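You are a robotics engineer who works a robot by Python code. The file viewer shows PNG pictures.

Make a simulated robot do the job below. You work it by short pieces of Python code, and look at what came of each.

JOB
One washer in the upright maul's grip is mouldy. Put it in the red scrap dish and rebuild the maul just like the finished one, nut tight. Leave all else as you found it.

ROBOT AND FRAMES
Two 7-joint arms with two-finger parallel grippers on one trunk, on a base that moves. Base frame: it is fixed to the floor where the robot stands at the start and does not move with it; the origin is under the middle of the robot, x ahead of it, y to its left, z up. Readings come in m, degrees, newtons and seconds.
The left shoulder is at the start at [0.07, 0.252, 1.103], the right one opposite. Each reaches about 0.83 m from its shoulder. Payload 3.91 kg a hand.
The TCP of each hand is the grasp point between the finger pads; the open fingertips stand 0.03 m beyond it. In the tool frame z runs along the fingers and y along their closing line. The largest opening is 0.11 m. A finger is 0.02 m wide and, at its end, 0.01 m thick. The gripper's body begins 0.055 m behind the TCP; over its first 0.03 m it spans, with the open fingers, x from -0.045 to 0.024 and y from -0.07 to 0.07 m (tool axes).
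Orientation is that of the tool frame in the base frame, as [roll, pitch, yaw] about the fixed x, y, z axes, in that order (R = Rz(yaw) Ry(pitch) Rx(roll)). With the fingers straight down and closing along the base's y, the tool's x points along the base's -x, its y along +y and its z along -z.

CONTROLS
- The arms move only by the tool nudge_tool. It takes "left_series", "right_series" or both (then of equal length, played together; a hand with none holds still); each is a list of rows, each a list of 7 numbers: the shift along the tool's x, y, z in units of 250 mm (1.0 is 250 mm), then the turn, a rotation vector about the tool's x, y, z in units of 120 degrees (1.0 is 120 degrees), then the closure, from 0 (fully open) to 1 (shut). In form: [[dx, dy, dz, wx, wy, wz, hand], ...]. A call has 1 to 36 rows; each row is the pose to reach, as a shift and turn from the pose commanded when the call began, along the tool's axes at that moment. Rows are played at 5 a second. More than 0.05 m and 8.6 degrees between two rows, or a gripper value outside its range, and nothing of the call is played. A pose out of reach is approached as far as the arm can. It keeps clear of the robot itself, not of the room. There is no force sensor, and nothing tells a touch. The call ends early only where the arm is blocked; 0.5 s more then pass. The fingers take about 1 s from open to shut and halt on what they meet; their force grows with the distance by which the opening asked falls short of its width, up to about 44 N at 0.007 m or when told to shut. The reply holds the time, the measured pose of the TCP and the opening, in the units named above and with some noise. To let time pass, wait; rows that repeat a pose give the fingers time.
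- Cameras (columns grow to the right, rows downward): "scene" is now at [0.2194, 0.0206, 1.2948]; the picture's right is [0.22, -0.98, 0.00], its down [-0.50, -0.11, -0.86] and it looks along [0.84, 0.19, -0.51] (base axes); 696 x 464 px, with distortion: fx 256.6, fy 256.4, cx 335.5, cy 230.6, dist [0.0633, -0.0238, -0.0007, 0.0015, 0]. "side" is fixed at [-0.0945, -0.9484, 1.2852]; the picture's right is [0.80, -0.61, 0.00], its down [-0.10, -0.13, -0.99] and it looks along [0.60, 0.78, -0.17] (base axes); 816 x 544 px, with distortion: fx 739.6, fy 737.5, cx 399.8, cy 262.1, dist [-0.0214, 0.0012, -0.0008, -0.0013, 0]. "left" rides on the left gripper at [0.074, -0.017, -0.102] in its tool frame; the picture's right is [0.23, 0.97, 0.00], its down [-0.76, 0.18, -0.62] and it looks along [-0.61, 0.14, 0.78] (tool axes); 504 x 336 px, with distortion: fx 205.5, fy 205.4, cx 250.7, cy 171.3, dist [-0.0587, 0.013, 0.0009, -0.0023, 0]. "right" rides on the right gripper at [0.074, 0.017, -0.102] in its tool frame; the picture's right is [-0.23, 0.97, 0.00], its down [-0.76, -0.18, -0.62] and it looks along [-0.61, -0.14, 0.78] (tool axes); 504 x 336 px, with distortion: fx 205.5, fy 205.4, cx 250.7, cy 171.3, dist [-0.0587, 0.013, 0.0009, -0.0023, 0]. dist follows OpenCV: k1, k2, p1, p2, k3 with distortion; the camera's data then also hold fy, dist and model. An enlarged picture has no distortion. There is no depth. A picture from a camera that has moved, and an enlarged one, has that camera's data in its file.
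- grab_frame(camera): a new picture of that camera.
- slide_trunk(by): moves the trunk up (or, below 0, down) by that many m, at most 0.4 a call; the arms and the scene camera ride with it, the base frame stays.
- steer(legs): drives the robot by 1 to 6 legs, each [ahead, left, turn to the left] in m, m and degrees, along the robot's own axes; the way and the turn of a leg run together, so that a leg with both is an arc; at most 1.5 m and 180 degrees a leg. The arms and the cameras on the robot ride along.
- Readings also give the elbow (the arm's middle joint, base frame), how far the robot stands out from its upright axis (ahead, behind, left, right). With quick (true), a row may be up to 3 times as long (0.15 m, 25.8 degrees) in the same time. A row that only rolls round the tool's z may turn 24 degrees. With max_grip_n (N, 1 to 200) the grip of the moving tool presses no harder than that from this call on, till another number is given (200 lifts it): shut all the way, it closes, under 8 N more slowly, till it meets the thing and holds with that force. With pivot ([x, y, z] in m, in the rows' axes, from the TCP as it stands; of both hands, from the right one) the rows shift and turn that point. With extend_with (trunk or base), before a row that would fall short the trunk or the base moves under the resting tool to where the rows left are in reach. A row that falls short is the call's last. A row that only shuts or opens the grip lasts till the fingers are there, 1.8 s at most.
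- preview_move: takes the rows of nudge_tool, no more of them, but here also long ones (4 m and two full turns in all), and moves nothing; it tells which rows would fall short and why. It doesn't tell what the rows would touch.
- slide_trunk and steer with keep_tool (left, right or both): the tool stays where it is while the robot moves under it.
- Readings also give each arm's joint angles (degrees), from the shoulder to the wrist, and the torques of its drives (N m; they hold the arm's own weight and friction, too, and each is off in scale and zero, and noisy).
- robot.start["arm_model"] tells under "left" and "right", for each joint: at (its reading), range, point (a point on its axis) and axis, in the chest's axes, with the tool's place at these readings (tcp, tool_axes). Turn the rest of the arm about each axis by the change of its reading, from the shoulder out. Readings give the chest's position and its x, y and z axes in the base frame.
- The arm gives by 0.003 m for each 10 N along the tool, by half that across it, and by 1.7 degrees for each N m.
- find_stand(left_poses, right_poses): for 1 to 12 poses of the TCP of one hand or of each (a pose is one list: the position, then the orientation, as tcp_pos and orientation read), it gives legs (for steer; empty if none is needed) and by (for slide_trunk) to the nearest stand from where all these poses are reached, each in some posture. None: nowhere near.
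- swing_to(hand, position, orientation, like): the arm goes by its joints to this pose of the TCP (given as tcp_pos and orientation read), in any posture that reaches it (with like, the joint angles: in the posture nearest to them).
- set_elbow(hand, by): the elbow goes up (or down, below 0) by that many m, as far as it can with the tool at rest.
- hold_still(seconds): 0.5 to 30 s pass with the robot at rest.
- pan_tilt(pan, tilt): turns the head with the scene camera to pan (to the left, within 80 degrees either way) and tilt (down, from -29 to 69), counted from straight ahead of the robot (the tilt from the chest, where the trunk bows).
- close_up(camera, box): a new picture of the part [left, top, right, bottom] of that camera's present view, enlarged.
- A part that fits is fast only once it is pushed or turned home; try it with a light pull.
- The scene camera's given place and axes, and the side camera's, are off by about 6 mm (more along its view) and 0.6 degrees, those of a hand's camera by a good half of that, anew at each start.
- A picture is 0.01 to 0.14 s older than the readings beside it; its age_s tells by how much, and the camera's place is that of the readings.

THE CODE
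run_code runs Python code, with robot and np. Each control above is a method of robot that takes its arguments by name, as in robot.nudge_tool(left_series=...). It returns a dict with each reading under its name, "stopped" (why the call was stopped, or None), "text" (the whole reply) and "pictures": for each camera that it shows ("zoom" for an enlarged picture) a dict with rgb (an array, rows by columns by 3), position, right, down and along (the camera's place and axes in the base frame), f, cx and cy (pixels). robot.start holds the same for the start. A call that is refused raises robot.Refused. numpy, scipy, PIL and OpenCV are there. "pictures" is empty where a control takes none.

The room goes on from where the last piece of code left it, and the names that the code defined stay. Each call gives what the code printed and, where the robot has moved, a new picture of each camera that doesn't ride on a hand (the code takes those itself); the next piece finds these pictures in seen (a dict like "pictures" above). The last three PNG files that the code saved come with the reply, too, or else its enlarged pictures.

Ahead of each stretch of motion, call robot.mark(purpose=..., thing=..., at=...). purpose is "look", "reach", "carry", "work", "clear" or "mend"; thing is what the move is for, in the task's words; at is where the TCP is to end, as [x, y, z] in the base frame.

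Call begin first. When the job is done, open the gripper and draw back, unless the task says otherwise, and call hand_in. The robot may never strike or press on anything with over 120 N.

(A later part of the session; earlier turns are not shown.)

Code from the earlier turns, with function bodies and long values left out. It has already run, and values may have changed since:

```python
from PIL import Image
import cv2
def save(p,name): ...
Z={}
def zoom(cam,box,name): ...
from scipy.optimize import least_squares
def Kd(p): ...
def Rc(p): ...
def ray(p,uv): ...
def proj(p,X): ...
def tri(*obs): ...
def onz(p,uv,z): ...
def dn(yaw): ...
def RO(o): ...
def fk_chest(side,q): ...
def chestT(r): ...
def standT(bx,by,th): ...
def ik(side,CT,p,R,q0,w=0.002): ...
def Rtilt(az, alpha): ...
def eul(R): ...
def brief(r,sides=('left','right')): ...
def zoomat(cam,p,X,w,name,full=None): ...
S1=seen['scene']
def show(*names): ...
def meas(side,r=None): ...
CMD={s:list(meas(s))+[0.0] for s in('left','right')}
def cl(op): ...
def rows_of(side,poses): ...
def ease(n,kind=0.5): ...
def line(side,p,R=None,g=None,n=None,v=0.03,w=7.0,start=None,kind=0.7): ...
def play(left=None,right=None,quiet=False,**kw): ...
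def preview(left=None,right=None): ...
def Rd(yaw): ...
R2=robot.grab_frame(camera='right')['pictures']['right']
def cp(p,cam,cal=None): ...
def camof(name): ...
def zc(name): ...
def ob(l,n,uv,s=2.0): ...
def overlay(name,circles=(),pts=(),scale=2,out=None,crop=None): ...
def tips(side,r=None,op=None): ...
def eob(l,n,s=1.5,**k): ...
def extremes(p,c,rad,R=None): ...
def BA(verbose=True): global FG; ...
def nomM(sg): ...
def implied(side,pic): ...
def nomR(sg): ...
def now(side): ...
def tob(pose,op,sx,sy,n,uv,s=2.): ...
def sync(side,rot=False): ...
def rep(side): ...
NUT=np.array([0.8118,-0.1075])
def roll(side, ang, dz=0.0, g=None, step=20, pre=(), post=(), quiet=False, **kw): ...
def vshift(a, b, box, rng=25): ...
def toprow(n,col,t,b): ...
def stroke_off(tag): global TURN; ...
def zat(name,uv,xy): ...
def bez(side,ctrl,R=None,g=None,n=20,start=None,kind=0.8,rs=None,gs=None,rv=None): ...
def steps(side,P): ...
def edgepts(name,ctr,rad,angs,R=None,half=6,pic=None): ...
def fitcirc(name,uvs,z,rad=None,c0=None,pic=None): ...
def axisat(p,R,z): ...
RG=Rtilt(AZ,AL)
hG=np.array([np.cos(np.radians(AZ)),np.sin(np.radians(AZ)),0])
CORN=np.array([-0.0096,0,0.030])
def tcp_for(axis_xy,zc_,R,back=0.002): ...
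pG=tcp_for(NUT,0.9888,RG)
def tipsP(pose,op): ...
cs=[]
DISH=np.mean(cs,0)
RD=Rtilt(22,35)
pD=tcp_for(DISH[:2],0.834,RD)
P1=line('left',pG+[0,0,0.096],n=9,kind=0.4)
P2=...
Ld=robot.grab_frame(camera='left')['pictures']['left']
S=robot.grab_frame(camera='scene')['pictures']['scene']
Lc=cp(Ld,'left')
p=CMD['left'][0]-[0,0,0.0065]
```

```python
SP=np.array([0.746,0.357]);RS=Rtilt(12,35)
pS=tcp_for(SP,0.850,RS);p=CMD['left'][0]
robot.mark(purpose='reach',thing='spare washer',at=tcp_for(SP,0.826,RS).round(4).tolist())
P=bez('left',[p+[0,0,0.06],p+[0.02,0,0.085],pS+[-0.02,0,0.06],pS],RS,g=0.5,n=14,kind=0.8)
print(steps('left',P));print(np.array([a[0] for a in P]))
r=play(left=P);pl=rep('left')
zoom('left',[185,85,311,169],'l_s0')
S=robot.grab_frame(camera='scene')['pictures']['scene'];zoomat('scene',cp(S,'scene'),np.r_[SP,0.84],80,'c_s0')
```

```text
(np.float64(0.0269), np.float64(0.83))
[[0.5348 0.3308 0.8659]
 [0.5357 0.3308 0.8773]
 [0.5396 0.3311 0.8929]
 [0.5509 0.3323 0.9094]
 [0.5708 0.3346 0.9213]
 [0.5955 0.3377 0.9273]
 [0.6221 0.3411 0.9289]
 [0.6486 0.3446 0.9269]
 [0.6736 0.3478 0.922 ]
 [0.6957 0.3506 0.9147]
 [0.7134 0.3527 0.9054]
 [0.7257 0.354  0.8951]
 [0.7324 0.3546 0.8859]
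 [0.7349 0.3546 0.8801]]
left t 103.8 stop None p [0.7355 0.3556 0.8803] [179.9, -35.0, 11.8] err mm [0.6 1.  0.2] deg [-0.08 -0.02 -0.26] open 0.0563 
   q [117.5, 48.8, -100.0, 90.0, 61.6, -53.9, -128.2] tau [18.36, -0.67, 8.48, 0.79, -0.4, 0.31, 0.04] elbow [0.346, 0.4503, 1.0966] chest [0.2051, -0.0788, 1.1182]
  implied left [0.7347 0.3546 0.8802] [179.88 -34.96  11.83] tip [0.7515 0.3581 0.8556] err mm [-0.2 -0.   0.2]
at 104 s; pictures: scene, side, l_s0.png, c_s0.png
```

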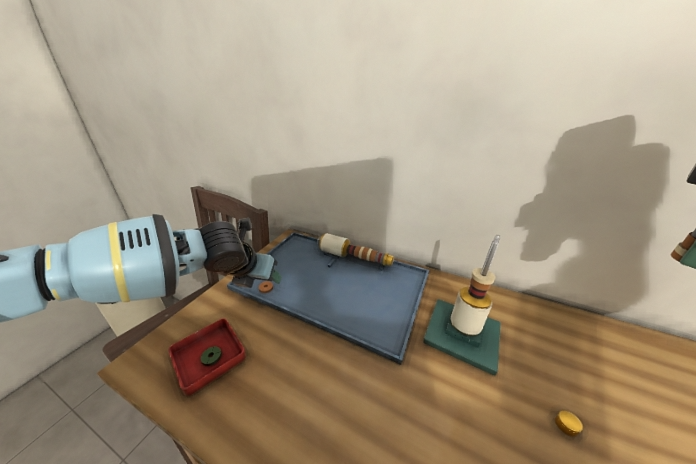

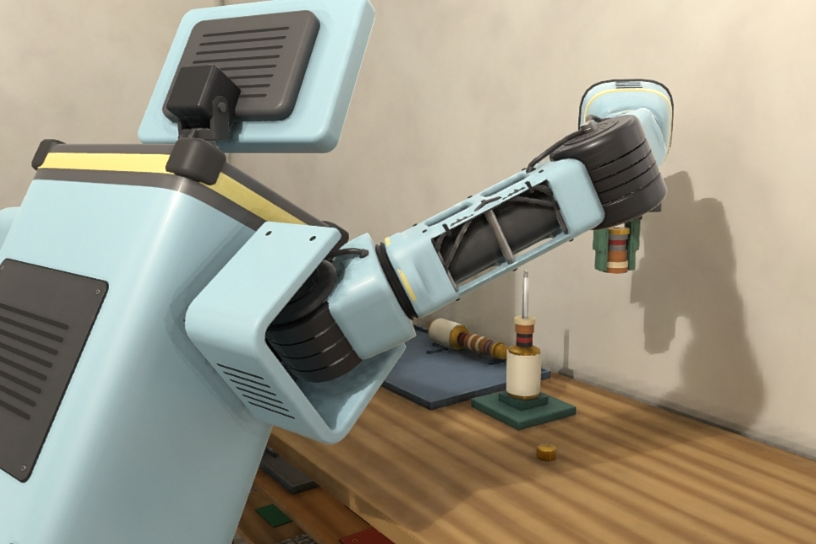

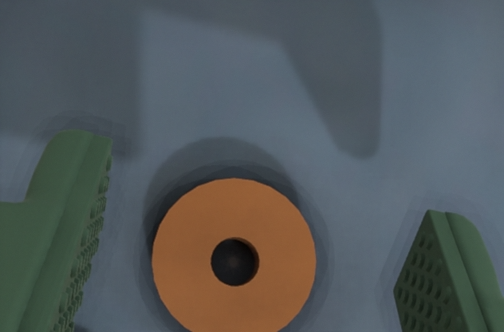

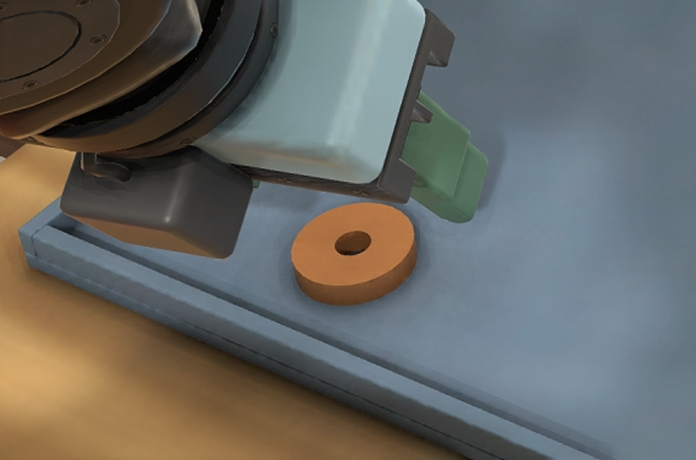

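```python
zoom('left',[185,110,311,194],'l_s1')
def fit3(name,c0,rad,angs,half=8,iters=3,pic=None):
    p=pic or zc(name);c=np.array(c0,float)
    for it in range(iters):
        U=edgepts(name,c,rad,angs,half=half if it==0 else 4,pic=p)
        rays=np.array([ray(p,tuple(map(float,u)))[1] for u in U]);o=np.array(p['position'])
        def f(c):
            X=o+rays*((c[2]-o[2])/rays[:,2])[:,None];return (np.linalg.norm(X[:,:2]-c[:2],axis=1)-rad)*1e3
        s=least_squares(f,c,loss='soft_l1',f_scale=0.1,x_scale=1e-3);c=s.x
    return c,round(float(np.median(np.abs(s.fun))),3),len(U)
c0=onz(zc('l_s0'),(234,261),0.833)
cS,e,n_=fit3('l_s1',c0,0.018,np.arange(0,360,5));print('spare',cS,e,n_)
print('tri',tri((zc('l_s0'),(234.5,261.5)),(zc('c_s0'),(352,243))))
# green in hand, as it was gripped
for nm,z0 in(('l_green_in_hand',0.8415),('l_green_rel',0.833)):
    pp,RR=implied('left',Z[nm]);c0=onz(zc(nm),(258,208),z0)
    c,e,n_=fit3(nm,c0,0.018,np.r_[np.arange(-35,75,5),np.arange(150,255,5)]);print(nm,c,e,n_,'rel corner',c-(pp+RR@CORN),'in tool',RR.T@(c-pp))
pp,RR=implied('left',Z['l_s1']);print('corner now',pp+RR@CORN)
overlay('l_s1',[(cS,0.018),(cS,0.00525)])
```

```text
spare [0.7436 0.3579 0.8327] 0.008 72
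tri (array([0.7448, 0.357 , 0.8346]), [0.0018, 0.0018])
l_green_in_hand [0.546  0.3338 0.8394] 0.045 43 rel corner [0.0022 0.001  0.0045] in tool [-0.0051 -0.0001  0.0277]
l_green_rel [0.5477 0.3344 0.8306] 0.045 43 rel corner [0.0032 0.0002 0.0015] in tool [-0.0063  0.001   0.0305]
corner now [0.7438 0.3565 0.8501]
at 104 s; pictures: l_s1.png, l_s1_o.png
```

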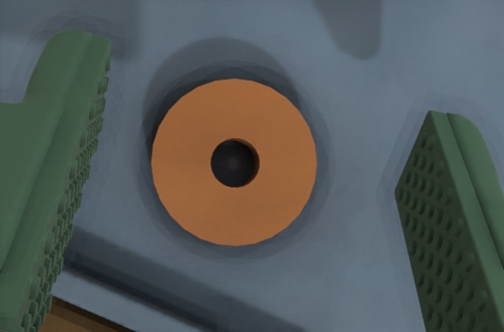

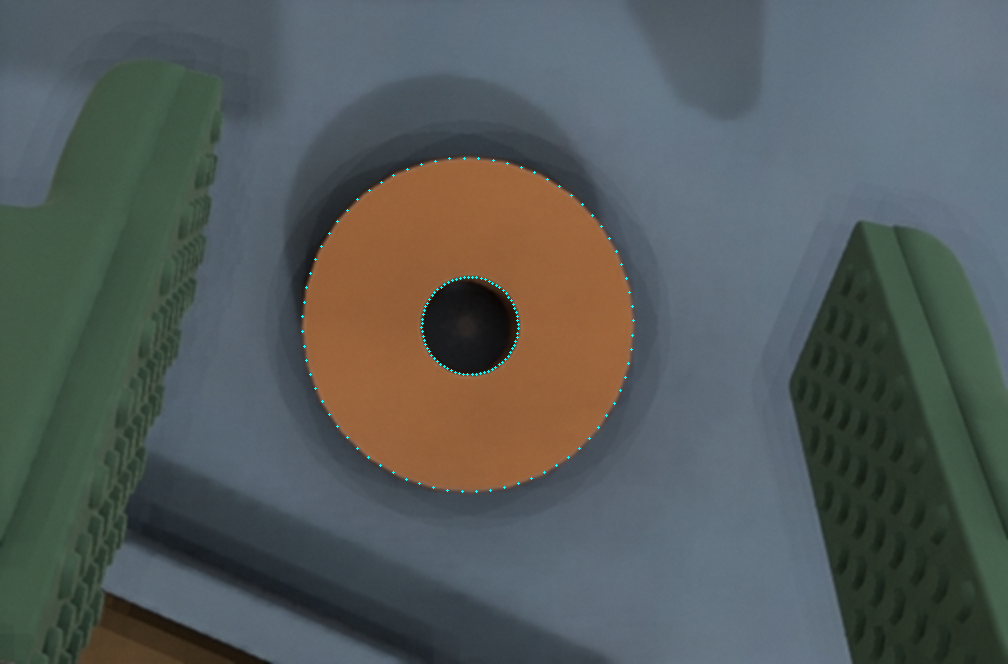

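```python
hS=np.array([np.cos(np.radians(12)),np.sin(np.radians(12)),0])
delta=(cS-0.0022*hS-[0,0,0.0047])-(pp+RR@CORN);print(delta)
pS2=CMD['left'][0]+delta
robot.mark(purpose='reach',thing='spare washer',at=pS2.round(4).tolist())
r=play(left=line('left',pS2,n=5,g=0.56));pl=rep('left')
zoom('left',[185,95,311,179],'l_s2')
pp,RR=implied('left',Z['l_s2']);c,e,n_=fit3('l_s2',cS,0.018,np.arange(0,360,5));print(c,e,'rel corner',c-(pp+RR@CORN),'in tool',RR.T@(c-pp))
rel=c-(pp+RR@CORN)
if 0.0035<rel[2]<0.0062 and abs((RR.T@(c-pp))[1])<0.002:
    r=play(left=[(pS2,RS,1.0)],max_grip_n=15);rep('left')
    zoom('left',[185,95,311,179],'l_s3')
    S=robot.grab_frame(camera='scene')['pictures']['scene'];zoomat('scene',cp(S,'scene'),np.r_[SP,0.84],80,'c_s1')
```

```text
[-0.0024  0.001  -0.0222]
left t 105.5 stop None p [0.7332 0.356  0.8572] [179.9, -35.0, 11.8] err mm [ 0.7  0.3 -0.7] deg [-0.08 -0.02 -0.26] open 0.048 
   q [116.8, 48.5, -102.4, 89.4, 60.3, -51.2, -126.7] tau [17.88, -1.22, 8.89, 0.56, -0.39, 0.25, 0.02] elbow [0.3497, 0.4493, 1.0909] chest [0.2049, -0.0781, 1.1159]
  implied left [0.734  0.3572 0.8584] [179.84 -34.9   11.99] tip [0.7508 0.3607 0.8338] err mm [1.5 1.5 0.6]
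[0.7446 0.3593 0.8328] 0.046 rel corner [0.0014 0.0002 0.0045] in tool [-0.0058  0.0001  0.0271]
left t 107.0 stop None p [0.7334 0.3559 0.857 ] [179.9, -35.0, 11.8] err mm [ 0.9  0.2 -0.9] deg [-0.08 -0.02 -0.26] open 0.0343 
   q [116.8, 48.5, -102.4, 89.4, 60.3, -51.2, -126.7] tau [18.1, -0.81, 8.55, 0.08, -0.35, 0.39, 0.03] elbow [0.3497, 0.4493, 1.0909] chest [0.2049, -0.0781, 1.1159]
  implied left [0.7342 0.3572 0.8583] [179.85 -34.88  11.99] tip [0.751  0.3607 0.8337] err mm [1.7 1.5 0.5]
at 107 s; pictures: scene, side, l_s2.png, l_s3.png, c_s1.png
```

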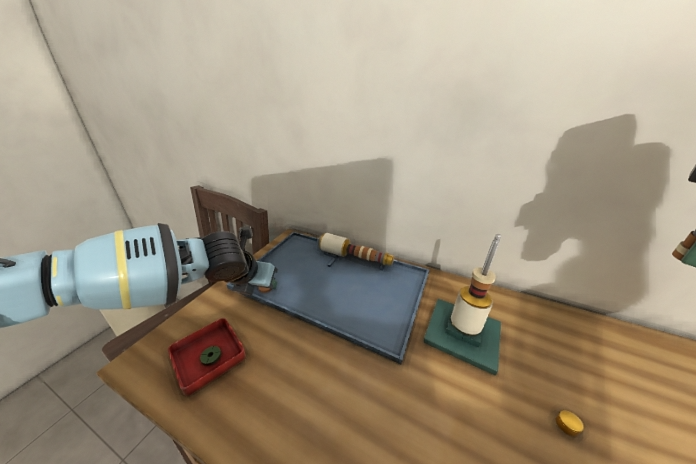

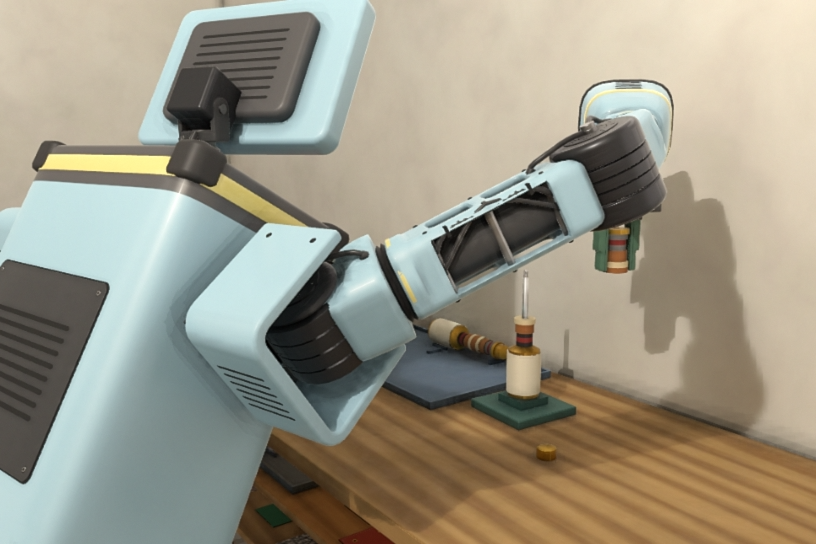

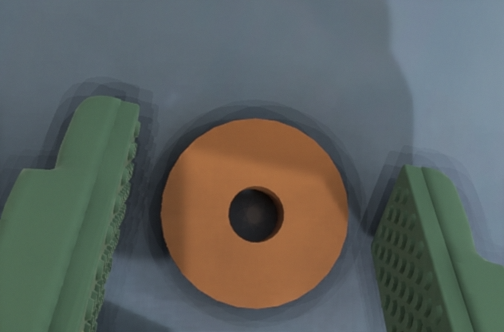

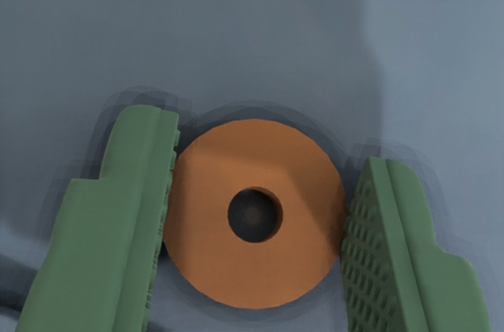

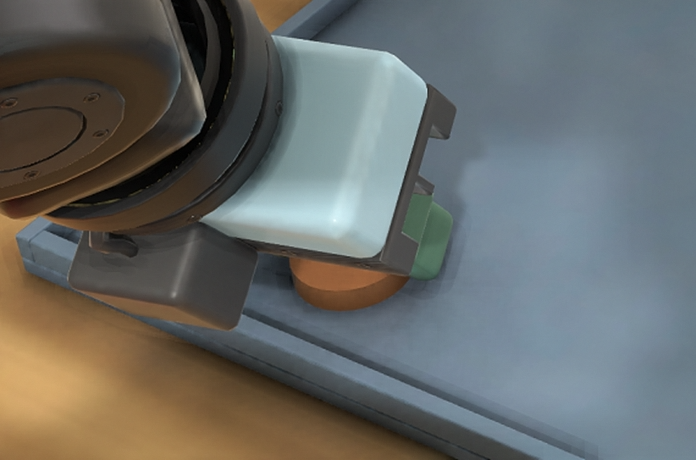

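```python
pT=pG+0.0007*hG;pH=pT.copy();pH[2]=1.1075
robot.mark(purpose='carry',thing='spare washer',at=pT.round(4).tolist())
p=CMD['left'][0]
P=bez('left',[p+[0,0,0.10],p+[0,-0.05,0.24],[0.76,0.05,1.14],pH+[-0.01,0.02,0.035],pH+[0,0,0.025],pH],RG,n=26,kind=0.95)
print(steps('left',P));print(np.array([a[0] for a in P[-10:]]));preview(left=P)
r=play(left=P);pl=rep('left')
zoom('left',[205,110,289,166],'l_t0')
zoom('side',[480,240,570,300],'s_lt0')
```

```text
(np.float64(0.0359), np.float64(1.67))
[[ 0.7705  0.0464  1.1196]
 [ 0.7757  0.0164  1.1248]
 [ 0.7808 -0.0114  1.1283]
 [ 0.7858 -0.0367  1.1301]
 [ 0.7904 -0.0588  1.1301]
 [ 0.7948 -0.0773  1.1284]
 [ 0.7985 -0.0917  1.1244]
 [ 0.8012 -0.1005  1.1177]
 [ 0.8021 -0.1028  1.1108]
 [ 0.8022 -0.103   1.1075]]
every row is in reach
left t 112.6 stop None p [ 0.8018 -0.1036  1.1073] [179.9, -35.0, -24.9] err mm [-0.4 -0.6 -0.2] deg [-0.07  0.03  0.04] open 0.0343 
   q [135.4, -10.5, -84.4, 50.3, 85.8, -70.0, -154.0] tau [19.66, 2.82, 5.93, -0.36, -0.35, 0.64, 0.08] elbow [0.4868, 0.1525, 1.1941] chest [0.2057, -0.0777, 1.1141]
  implied left [ 0.8025 -0.1031  1.1072] [179.82 -34.97 -24.75] tip [ 0.818  -0.1104  1.0827] err mm [ 0.3 -0.1 -0.3]
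at 113 s; pictures: scene, side, l_t0.png, s_lt0.png
```

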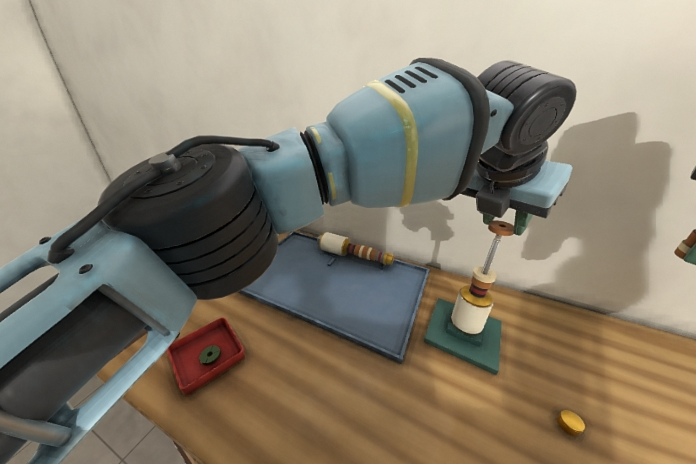

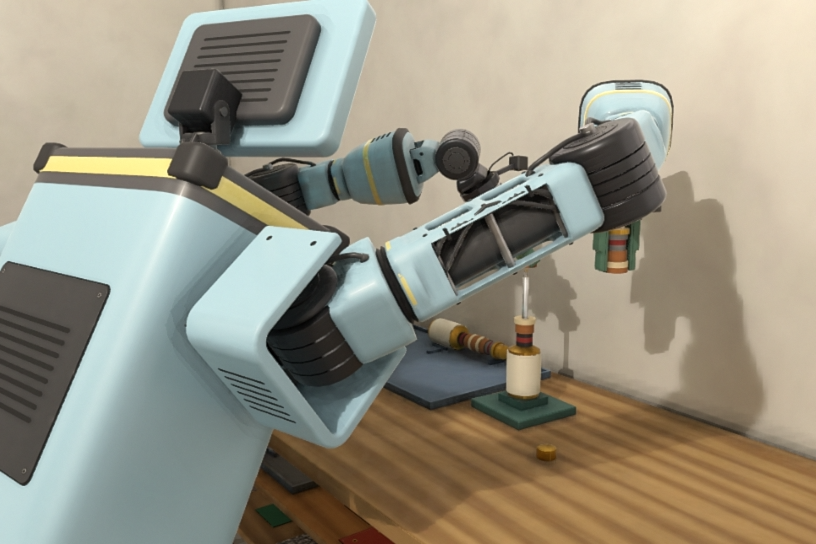

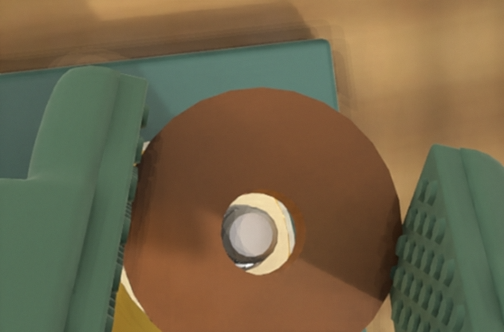

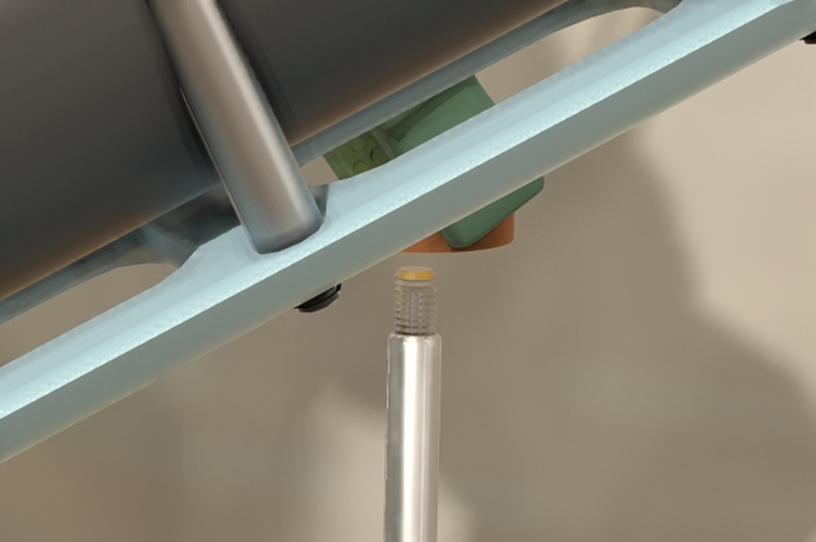

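```python
pc=zc('l_t0')
c,e,n_=fit3('l_t0',onz(pc,(263,233),1.0815),0.018,np.r_[np.arange(-85,40,4)]);print('washer',c,e)
W=onz(pc,(263.3,233),1.0833);St=onz(pc,(251,234),1.0703);print(W,St,(St-W)*1e3)
cw,e=fitcirc('l_t0',edgepts('l_t0',W,0.0178,np.arange(-85,40,4),half=6),1.0833,0.0178,W[:2]);print(cw,e)
cs_,e=fitcirc('l_t0',edgepts('l_t0',St,0.0028,np.arange(0,360,10),half=4),1.0703,None,St[:2]);print(cs_,e)
overlay('l_t0',[(W,0.00525),(W-[0,0,0.008],0.00525),(W,0.0178),(St,0.0028)])
```

```text
washer [ 0.8122 -0.1077  1.0809] 0.031
[ 0.812  -0.1074  1.0833] [ 0.8122 -0.1074  1.0703] [  0.2295  -0.045  -13.    ]
[ 0.8121 -0.1074  0.0178] 0.035
[ 0.8122 -0.1074  0.003 ] 0.017
at 113 s; pictures: l_t0_o.png
```

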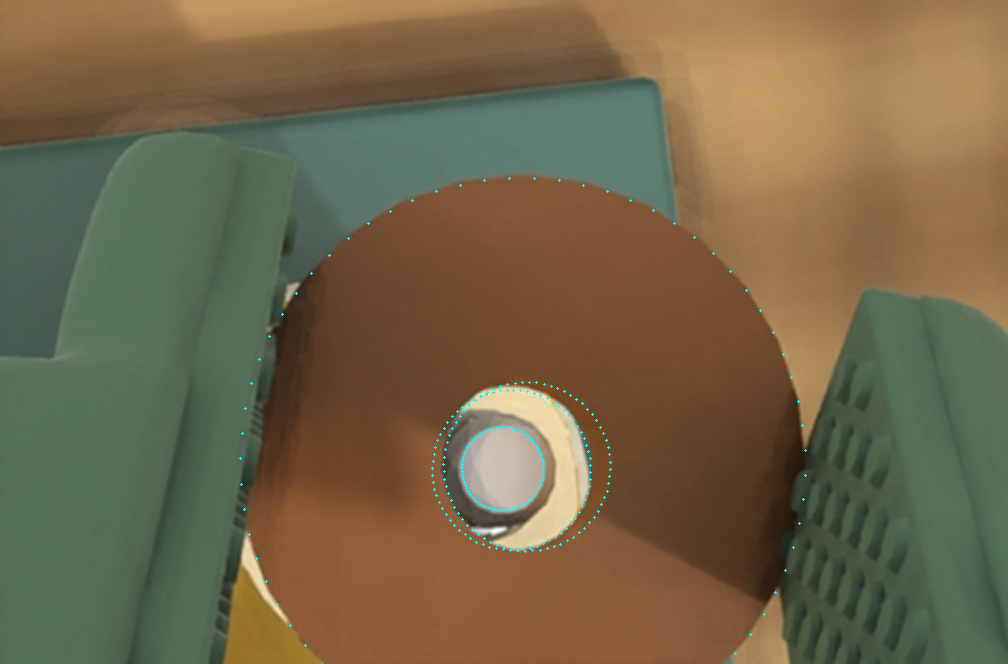

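```python
p=CMD['left'][0]+[0.0001,0,-0.030]
r=play(left=line('left',p,n=10,kind=0.3));pl=rep('left')
zoom('left',[205,110,289,166],'l_t1')
zoom('side',[480,255,570,315],'s_lt1')
```

```text
left t 115.0 stop None p [ 0.8029 -0.1049  1.0782] [179.9, -35.0, -24.9] err mm [ 0.6 -1.9  0.7] deg [-0.07  0.03  0.04] open 0.0343 
   q [132.5, -9.2, -85.8, 53.9, 83.3, -67.9, -151.6] tau [19.66, 1.8, 6.54, -0.49, -0.28, 0.59, 0.03] elbow [0.4932, 0.1618, 1.1787] chest [0.2057, -0.0778, 1.1141]
  implied left [ 0.8029 -0.1038  1.078 ] [179.93 -35.05 -24.8 ] tip [ 0.8185 -0.1111  1.0535] err mm [ 0.7 -0.8  0.5]
at 115 s; pictures: scene, side, l_t1.png, s_lt1.png
```

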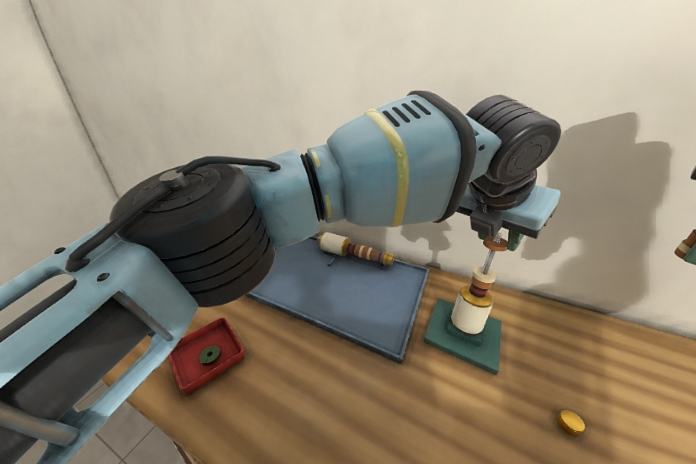

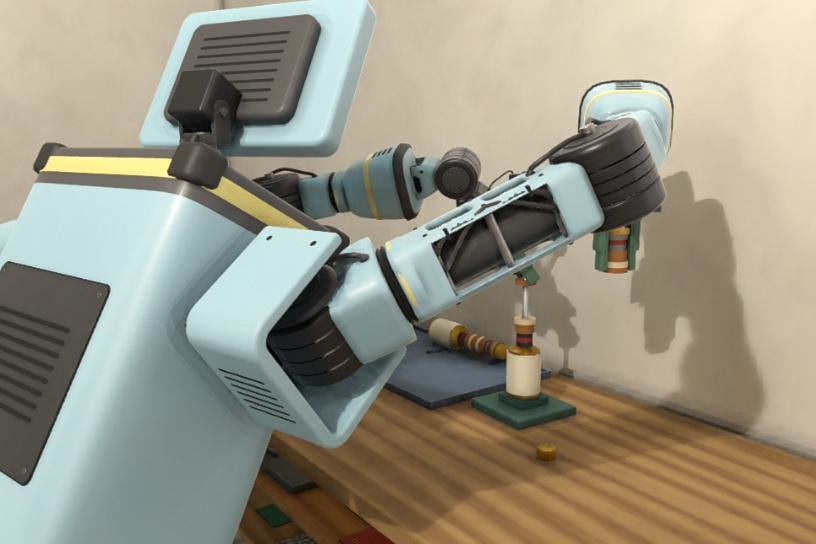

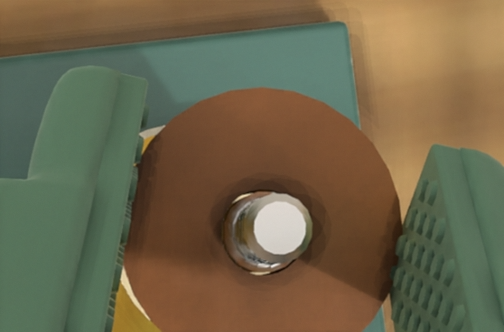

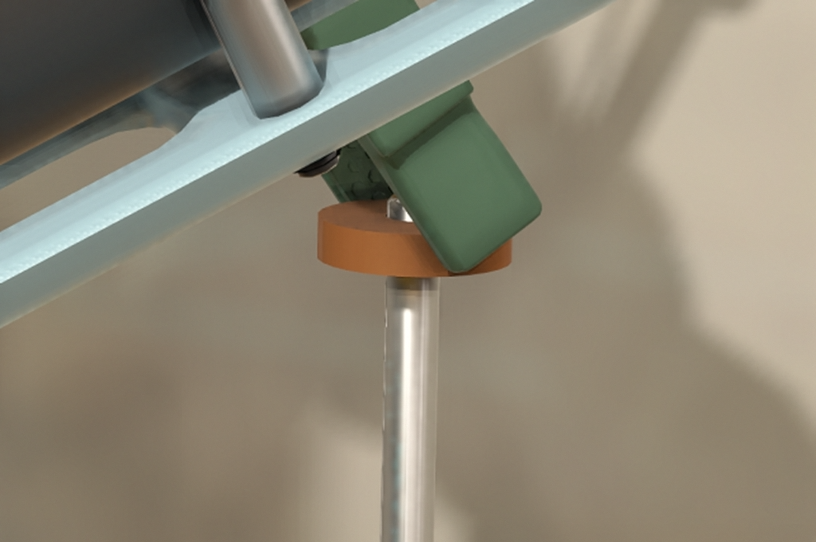

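```python
p=CMD['left'][0].copy();p[2]=1.0188;p[:2]+=[-0.0002,0.0002]
r=play(left=line('left',p,n=9,kind=0.7));pl=rep('left')
zoom('side',[478,275,568,335],'s_lt2')
pPark=np.array([0.65,0.08,1.07])
robot.mark(purpose='clear',thing='spare washer',at=pPark.tolist())
r=play(left=[(p,RG,0.5)],quiet=True)
P=bez('left',[p-0.06*hG+[0,0,0.03],p-0.09*hG+[0,0,0.05],pPark],Rtilt(-10,35),n=12,kind=0.85,rs=(0.3,1))
r=play(left=P)
zoom('side',[460,245,596,336],'s_bare2')
zoom('scene',[435,222,551,299],'c_bare2')
```

```text
left t 117.0 stop None p [ 0.8018 -0.1021  1.0186] [179.9, -35.0, -24.9] err mm [-0.3  0.7 -0.2] deg [-0.07  0.03  0.04] open 0.0343 
   q [127.0, -7.5, -88.5, 58.7, 78.3, -63.8, -147.7] tau [20.45, 0.57, 7.06, 0.36, -0.29, 0.35, 0.05] elbow [0.4965, 0.1723, 1.1478] chest [0.2056, -0.0778, 1.1142]
  implied left [ 0.8027 -0.1031  1.0176] [179.74 -34.96 -24.69] tip [ 0.8182 -0.1104  0.993 ] err mm [ 0.6 -0.3 -1.2]
left t 120.4 stop None p [0.6498 0.0822 1.0715] [179.8, -34.9, -9.9] err mm [-0.2  2.2  1.5] deg [-0.14  0.13 -0.01] open 0.0552 
   q [136.8, 31.3, -88.0, 113.4, 77.5, -76.9, -117.3] tau [16.06, -1.23, 8.2, -1.57, -0.46, 0.33, -0.03] elbow [0.4109, 0.3784, 1.1947] chest [0.2057, -0.0793, 1.1143]
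at 120 s; pictures: scene, side, s_lt2.png, s_bare2.png, c_bare2.png
```

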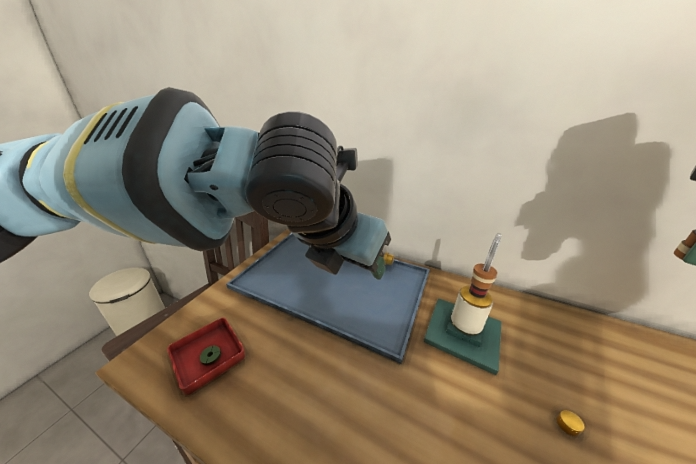

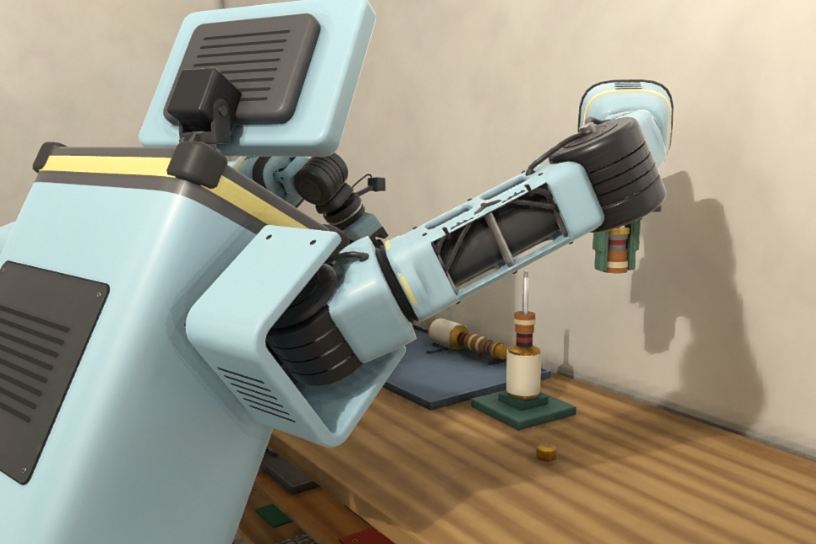

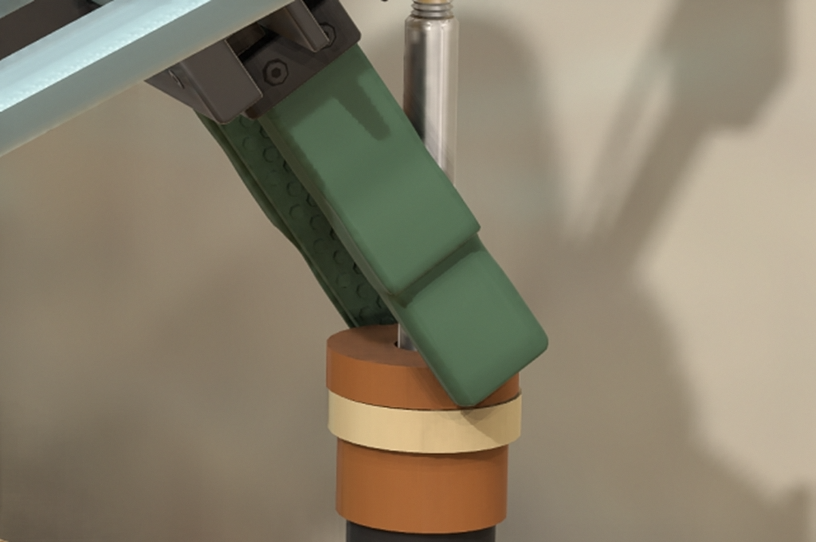

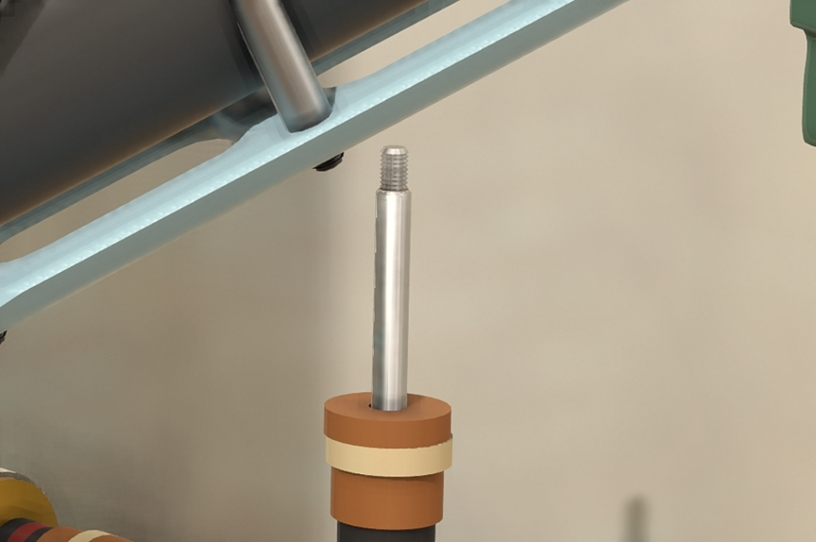

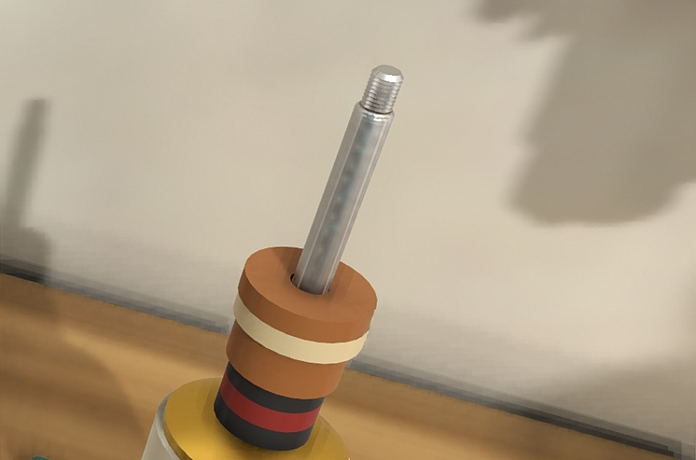

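```python
zoom('right',[168,100,336,212],'r_h2')
d=np.abs(Z['r_h2']['rgb'].astype(int)-Z['r_h']['rgb'].astype(int)).max(2);Image.fromarray(np.clip(d*4,0,255).astype(np.uint8)).save('d.png')
robot.mark(purpose='carry',thing='washers above the new one',at=[0.8112,-0.1074,1.027])
hv=np.array([0.8112,-0.1074,1.1068])
P=bez('right',[[0.806,-0.14,1.134],hv+[0,0,0.025],hv+[0,0,0.015],hv],n=18,kind=1.0)
print(steps('right',P));print(np.array([a[0] for a in P[-7:]]))
r=play(right=P);pr=rep('right')
zoom('right',[189,70,315,154],'r_b0')
zoom('side',[480,240,570,300],'s_b0')
zoom('scene',[455,195,545,255],'c_b0')
```

```text
(np.float64(0.0185), np.float64(0.0))
[[ 0.8057 -0.1467  1.1303]
 [ 0.8077 -0.1317  1.1288]
 [ 0.8095 -0.1191  1.126 ]
 [ 0.8108 -0.1102  1.1205]
 [ 0.8112 -0.1076  1.1132]
 [ 0.8112 -0.1074  1.1084]
 [ 0.8112 -0.1074  1.1068]]
right t 124.4 stop None p [ 0.8124 -0.1068  1.107 ] [179.9, 0.0, -116.1] err mm [1.2 0.6 0.2] deg [ 0.04  0.09 -0.1 ] open 0.0331 
   q [146.2, 14.3, -110.2, 50.2, -61.8, 97.1, 162.0] tau [20.33, 0.47, 5.73, -3.44, 0.04, 0.03, -0.04] elbow [0.5813, -0.3044, 1.2458] chest [0.2056, -0.0793, 1.1148]
  implied right [ 0.8115 -0.1069  1.1056] [ 179.79    0.1  -116.24] tip [ 0.8114 -0.1068  1.0756] err mm [ 0.3  0.5 -1.2]
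at 124 s; pictures: scene, side, r_b0.png, s_b0.png, c_b0.png
```

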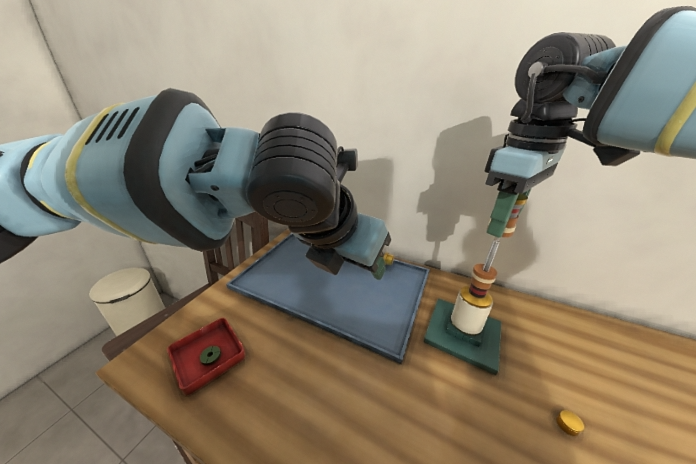

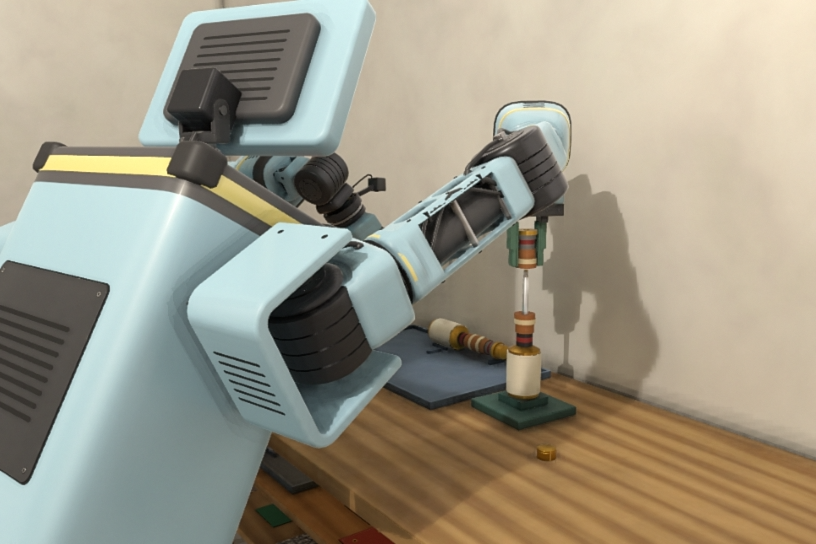

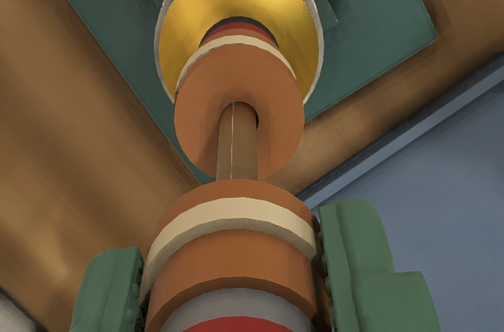

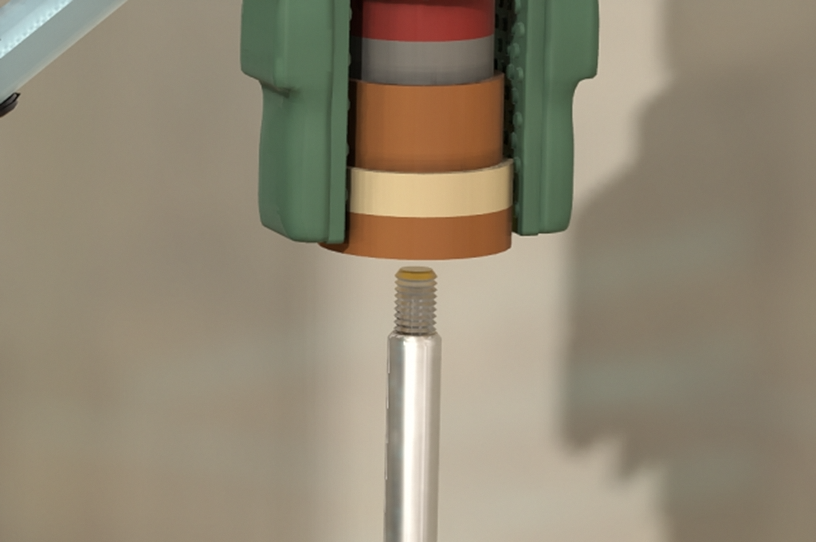

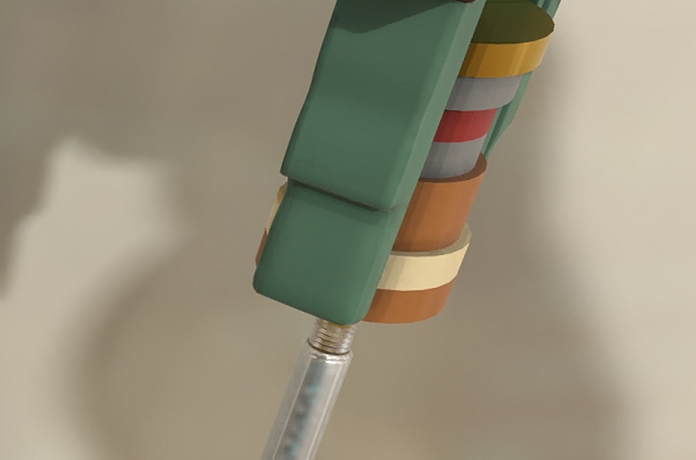

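```python
def sil(name,X0,rad,zs,side,half=8):
    # lateral place (mm, to the picture's right) of a vertical cylinder's outline, relative to axis X0
    p=zc(name);o=np.array(p['position']);u=(np.array(X0)-o[:2]);d=np.linalg.norm(u);u/=d;nr=np.array([u[1],-u[0]])
    im=cv2.GaussianBlur(np.asarray(Z[name]['rgb']).astype(np.float32),(0,0),0.7);out=[]
    for z in zs:
        s=side*rad+np.linspace(-half,half,161)*2e-4
        xy=proj(p,np.c_[np.array(X0)+np.outer(s,nr),np.full(len(s),z)]).astype(np.float32)
        v=cv2.remap(im,xy[None,:,0].copy(),xy[None,:,1].copy(),cv2.INTER_CUBIC)[0]
        g=cv2.GaussianBlur(np.linalg.norm(np.gradient(v,axis=0),axis=1)[None],(0,0),4)[0];out.append(s[g.argmax()]*1e3)
    return np.array(out).round(2),nr
for nm in('c_b0','s_b0'):
    for lab,rad,zs in(('rod',0.005,np.linspace(1.04,1.054,5)),('orange',0.018,np.linspace(1.075,1.081,5)),('cream',0.018,np.linspace(1.083,1.089,5)),('or32',0.016,np.linspace(1.094,1.104,5))):
        a,nr=sil(nm,NUT,rad,zs,-1);b,_=sil(nm,NUT,rad,zs,1);print(nm,lab,a,b,nr)
overlay('c_b0',[(np.r_[NUT,z],0.018) for z in(1.0743,1.0823,1.0903)]+[(np.r_[NUT,z],0.005) for z in(1.056,1.04)],crop=(200,130,560,460),scale=3)
save(Image.open('d.png') and {'rgb':np.array(Image.open('d.png'))},'d2.png')
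```

```text
c_b0 rod [-4.42 -4.4  -4.38 -4.34 -4.26] [4.2  4.2  3.62 5.2  5.24] [-0.1921 -0.9814]
c_b0 orange [-18.22 -18.2  -18.22 -18.22 -17.4 ] [17.42 17.4  17.44 17.46 17.04] [-0.1921 -0.9814]
c_b0 cream [-17.4  -17.34 -17.2  -17.08 -16.92] [17.46 17.48 17.48 17.48 17.48] [-0.1921 -0.9814]
c_b0 or32 [-17.18 -17.6  -17.5  -17.6  -17.6 ] [15.46 15.48 15.48 15.48 14.4 ] [-0.1921 -0.9814]
s_b0 rod [-4.92 -5.02 -4.72 -5.06 -4.62] [4.9  4.88 4.88 4.86 4.9 ] [ 0.6798 -0.7334]
s_b0 orange [-18.3  -17.3  -17.14 -17.1  -17.14] [17.2  17.26 19.22 19.2  19.22] [ 0.6798 -0.7334]
s_b0 cream [-17.1  -17.14 -17.08 -17.04 -16.98] [17.28 17.3  17.3  17.26 16.4 ] [ 0.6798 -0.7334]
s_b0 or32 [-16.14 -16.2  -16.22 -16.18 -16.06] [15.28 15.3  15.32 15.3  15.3 ] [ 0.6798 -0.7334]
at 124 s; pictures: c_b0_o.png, d2.png
```

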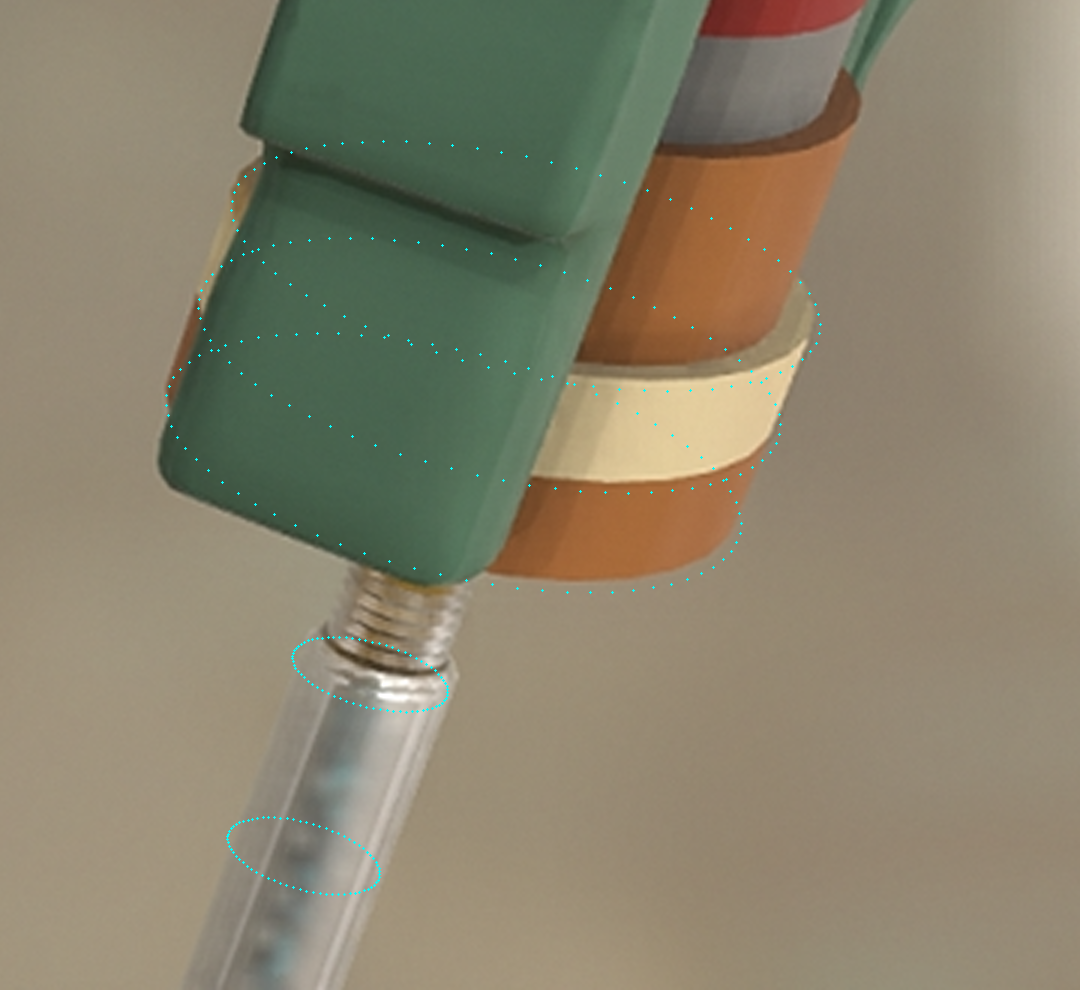

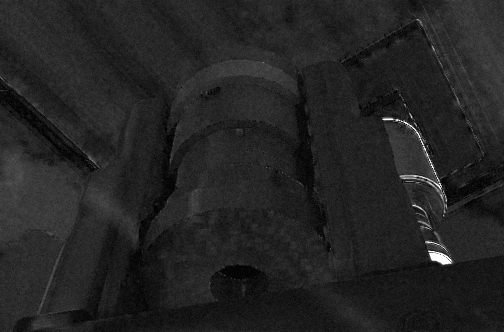

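```python
p0=CMD['right'][0]+[-0.0003,-0.0007,0];Rg=CMD['right'][1]
P=[(p0+[0,0,-0.0008],Rg,1.0)];P+=line('right',p0+[0,0,-0.026],n=10,start=P[0],kind=0.2)
r=play(right=P);pr=rep('right')
zoom('right',[168,100,336,212],'r_b1')
zoom('side',[460,235,596,326],'s_b1')
zoom('scene',[445,200,561,277],'c_b1')
```

```text
right t 126.9 stop None p [ 0.8112 -0.1081  1.0806] [179.9, 0.0, -116.1] err mm [ 0.3  0.  -0.2] deg [ 0.04  0.09 -0.1 ] open 0.0331 
   q [144.6, 16.0, -110.7, 54.1, -62.7, 94.0, 163.7] tau [20.2, 0.66, 5.96, -3.07, 0.02, -0.06, 0.0] elbow [0.5867, -0.3132, 1.2344] chest [0.2056, -0.0793, 1.1148]
  implied right [ 0.8122 -0.1072  1.0806] [ 179.92    0.12 -116.19] tip [ 0.8121 -0.1072  1.0506] err mm [ 1.3  0.9 -0.2]
at 127 s; pictures: scene, side, r_b1.png, s_b1.png, c_b1.png
```

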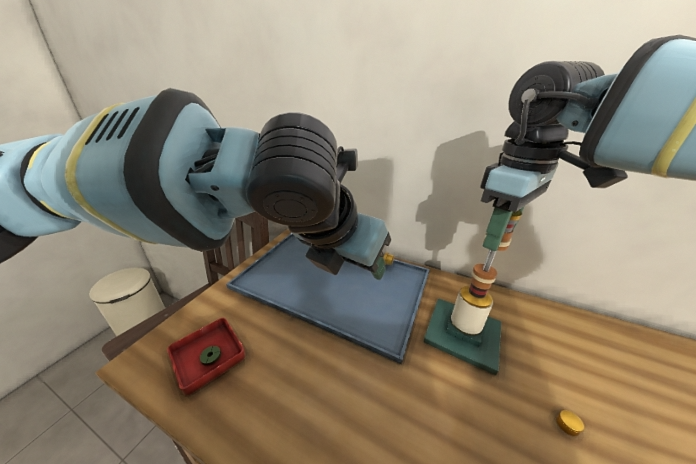

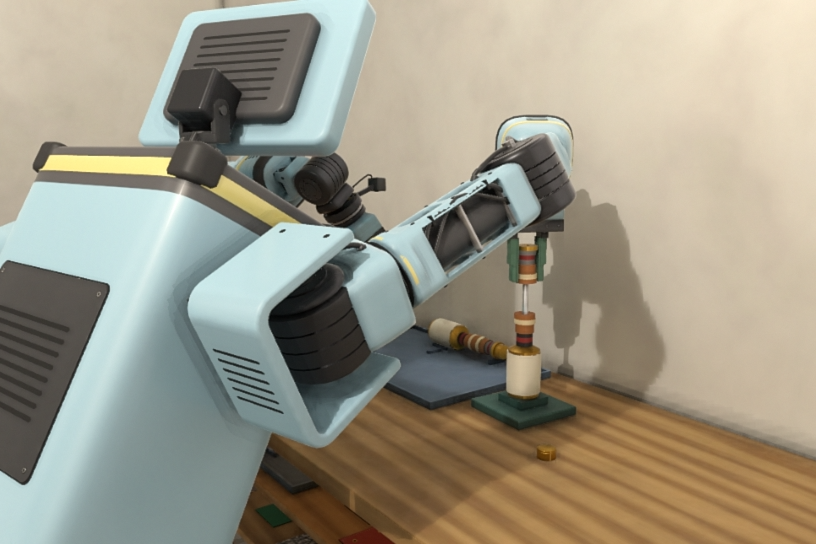

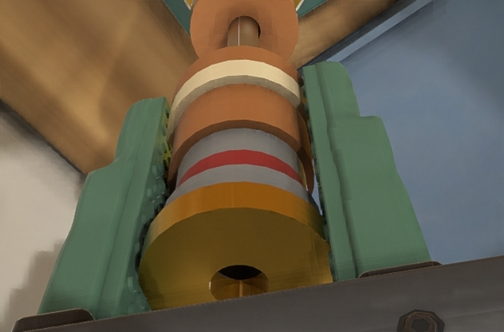

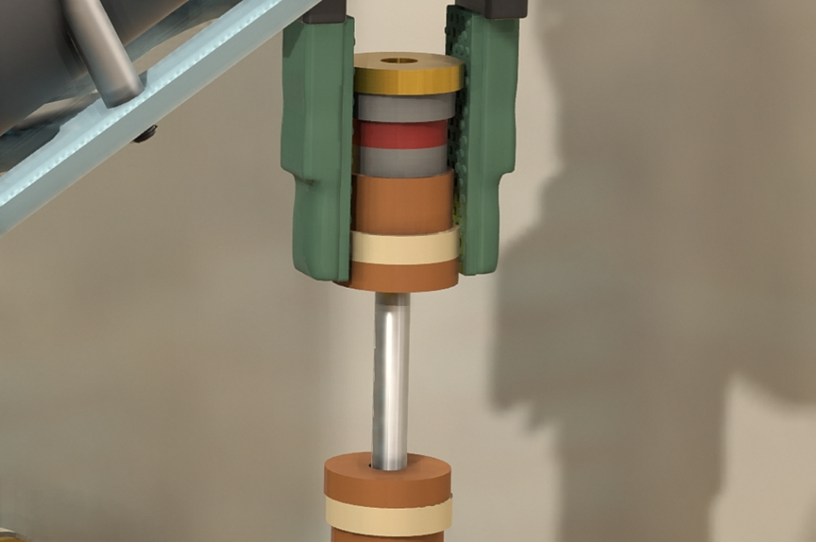

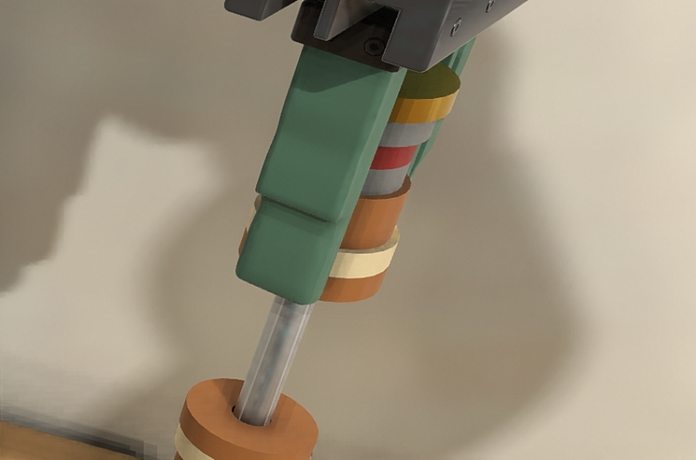

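```python
p=CMD['right'][0].copy();p[2]=1.0268;p[:2]+=[-0.0001,0.0002]
r=play(right=line('right',p,n=16,kind=0.4));pr=rep('right')
zoom('right',[168,100,336,212],'r_b2')
zoom('side',[460,245,596,336],'s_b2')
```

```text
right t 130.5 stop None p [ 0.8126 -0.1071  1.0283] [179.9, 0.0, -116.1] err mm [1.8 0.8 1.5] deg [ 0.04  0.09 -0.1 ] open 0.0331 
   q [140.9, 18.2, -111.8, 60.0, -64.9, 88.1, 166.4] tau [20.51, 0.54, 6.54, -3.04, 0.04, -0.02, 0.0] elbow [0.5917, -0.3259, 1.213] chest [0.2056, -0.0793, 1.1148]
  implied right [ 0.8114 -0.1069  1.026 ] [ 179.8    0.1 -116.2] tip [ 0.8113 -0.1068  0.996 ] err mm [ 0.6  1.  -0.8]
at 130 s; pictures: scene, side, r_b2.png, s_b2.png
```

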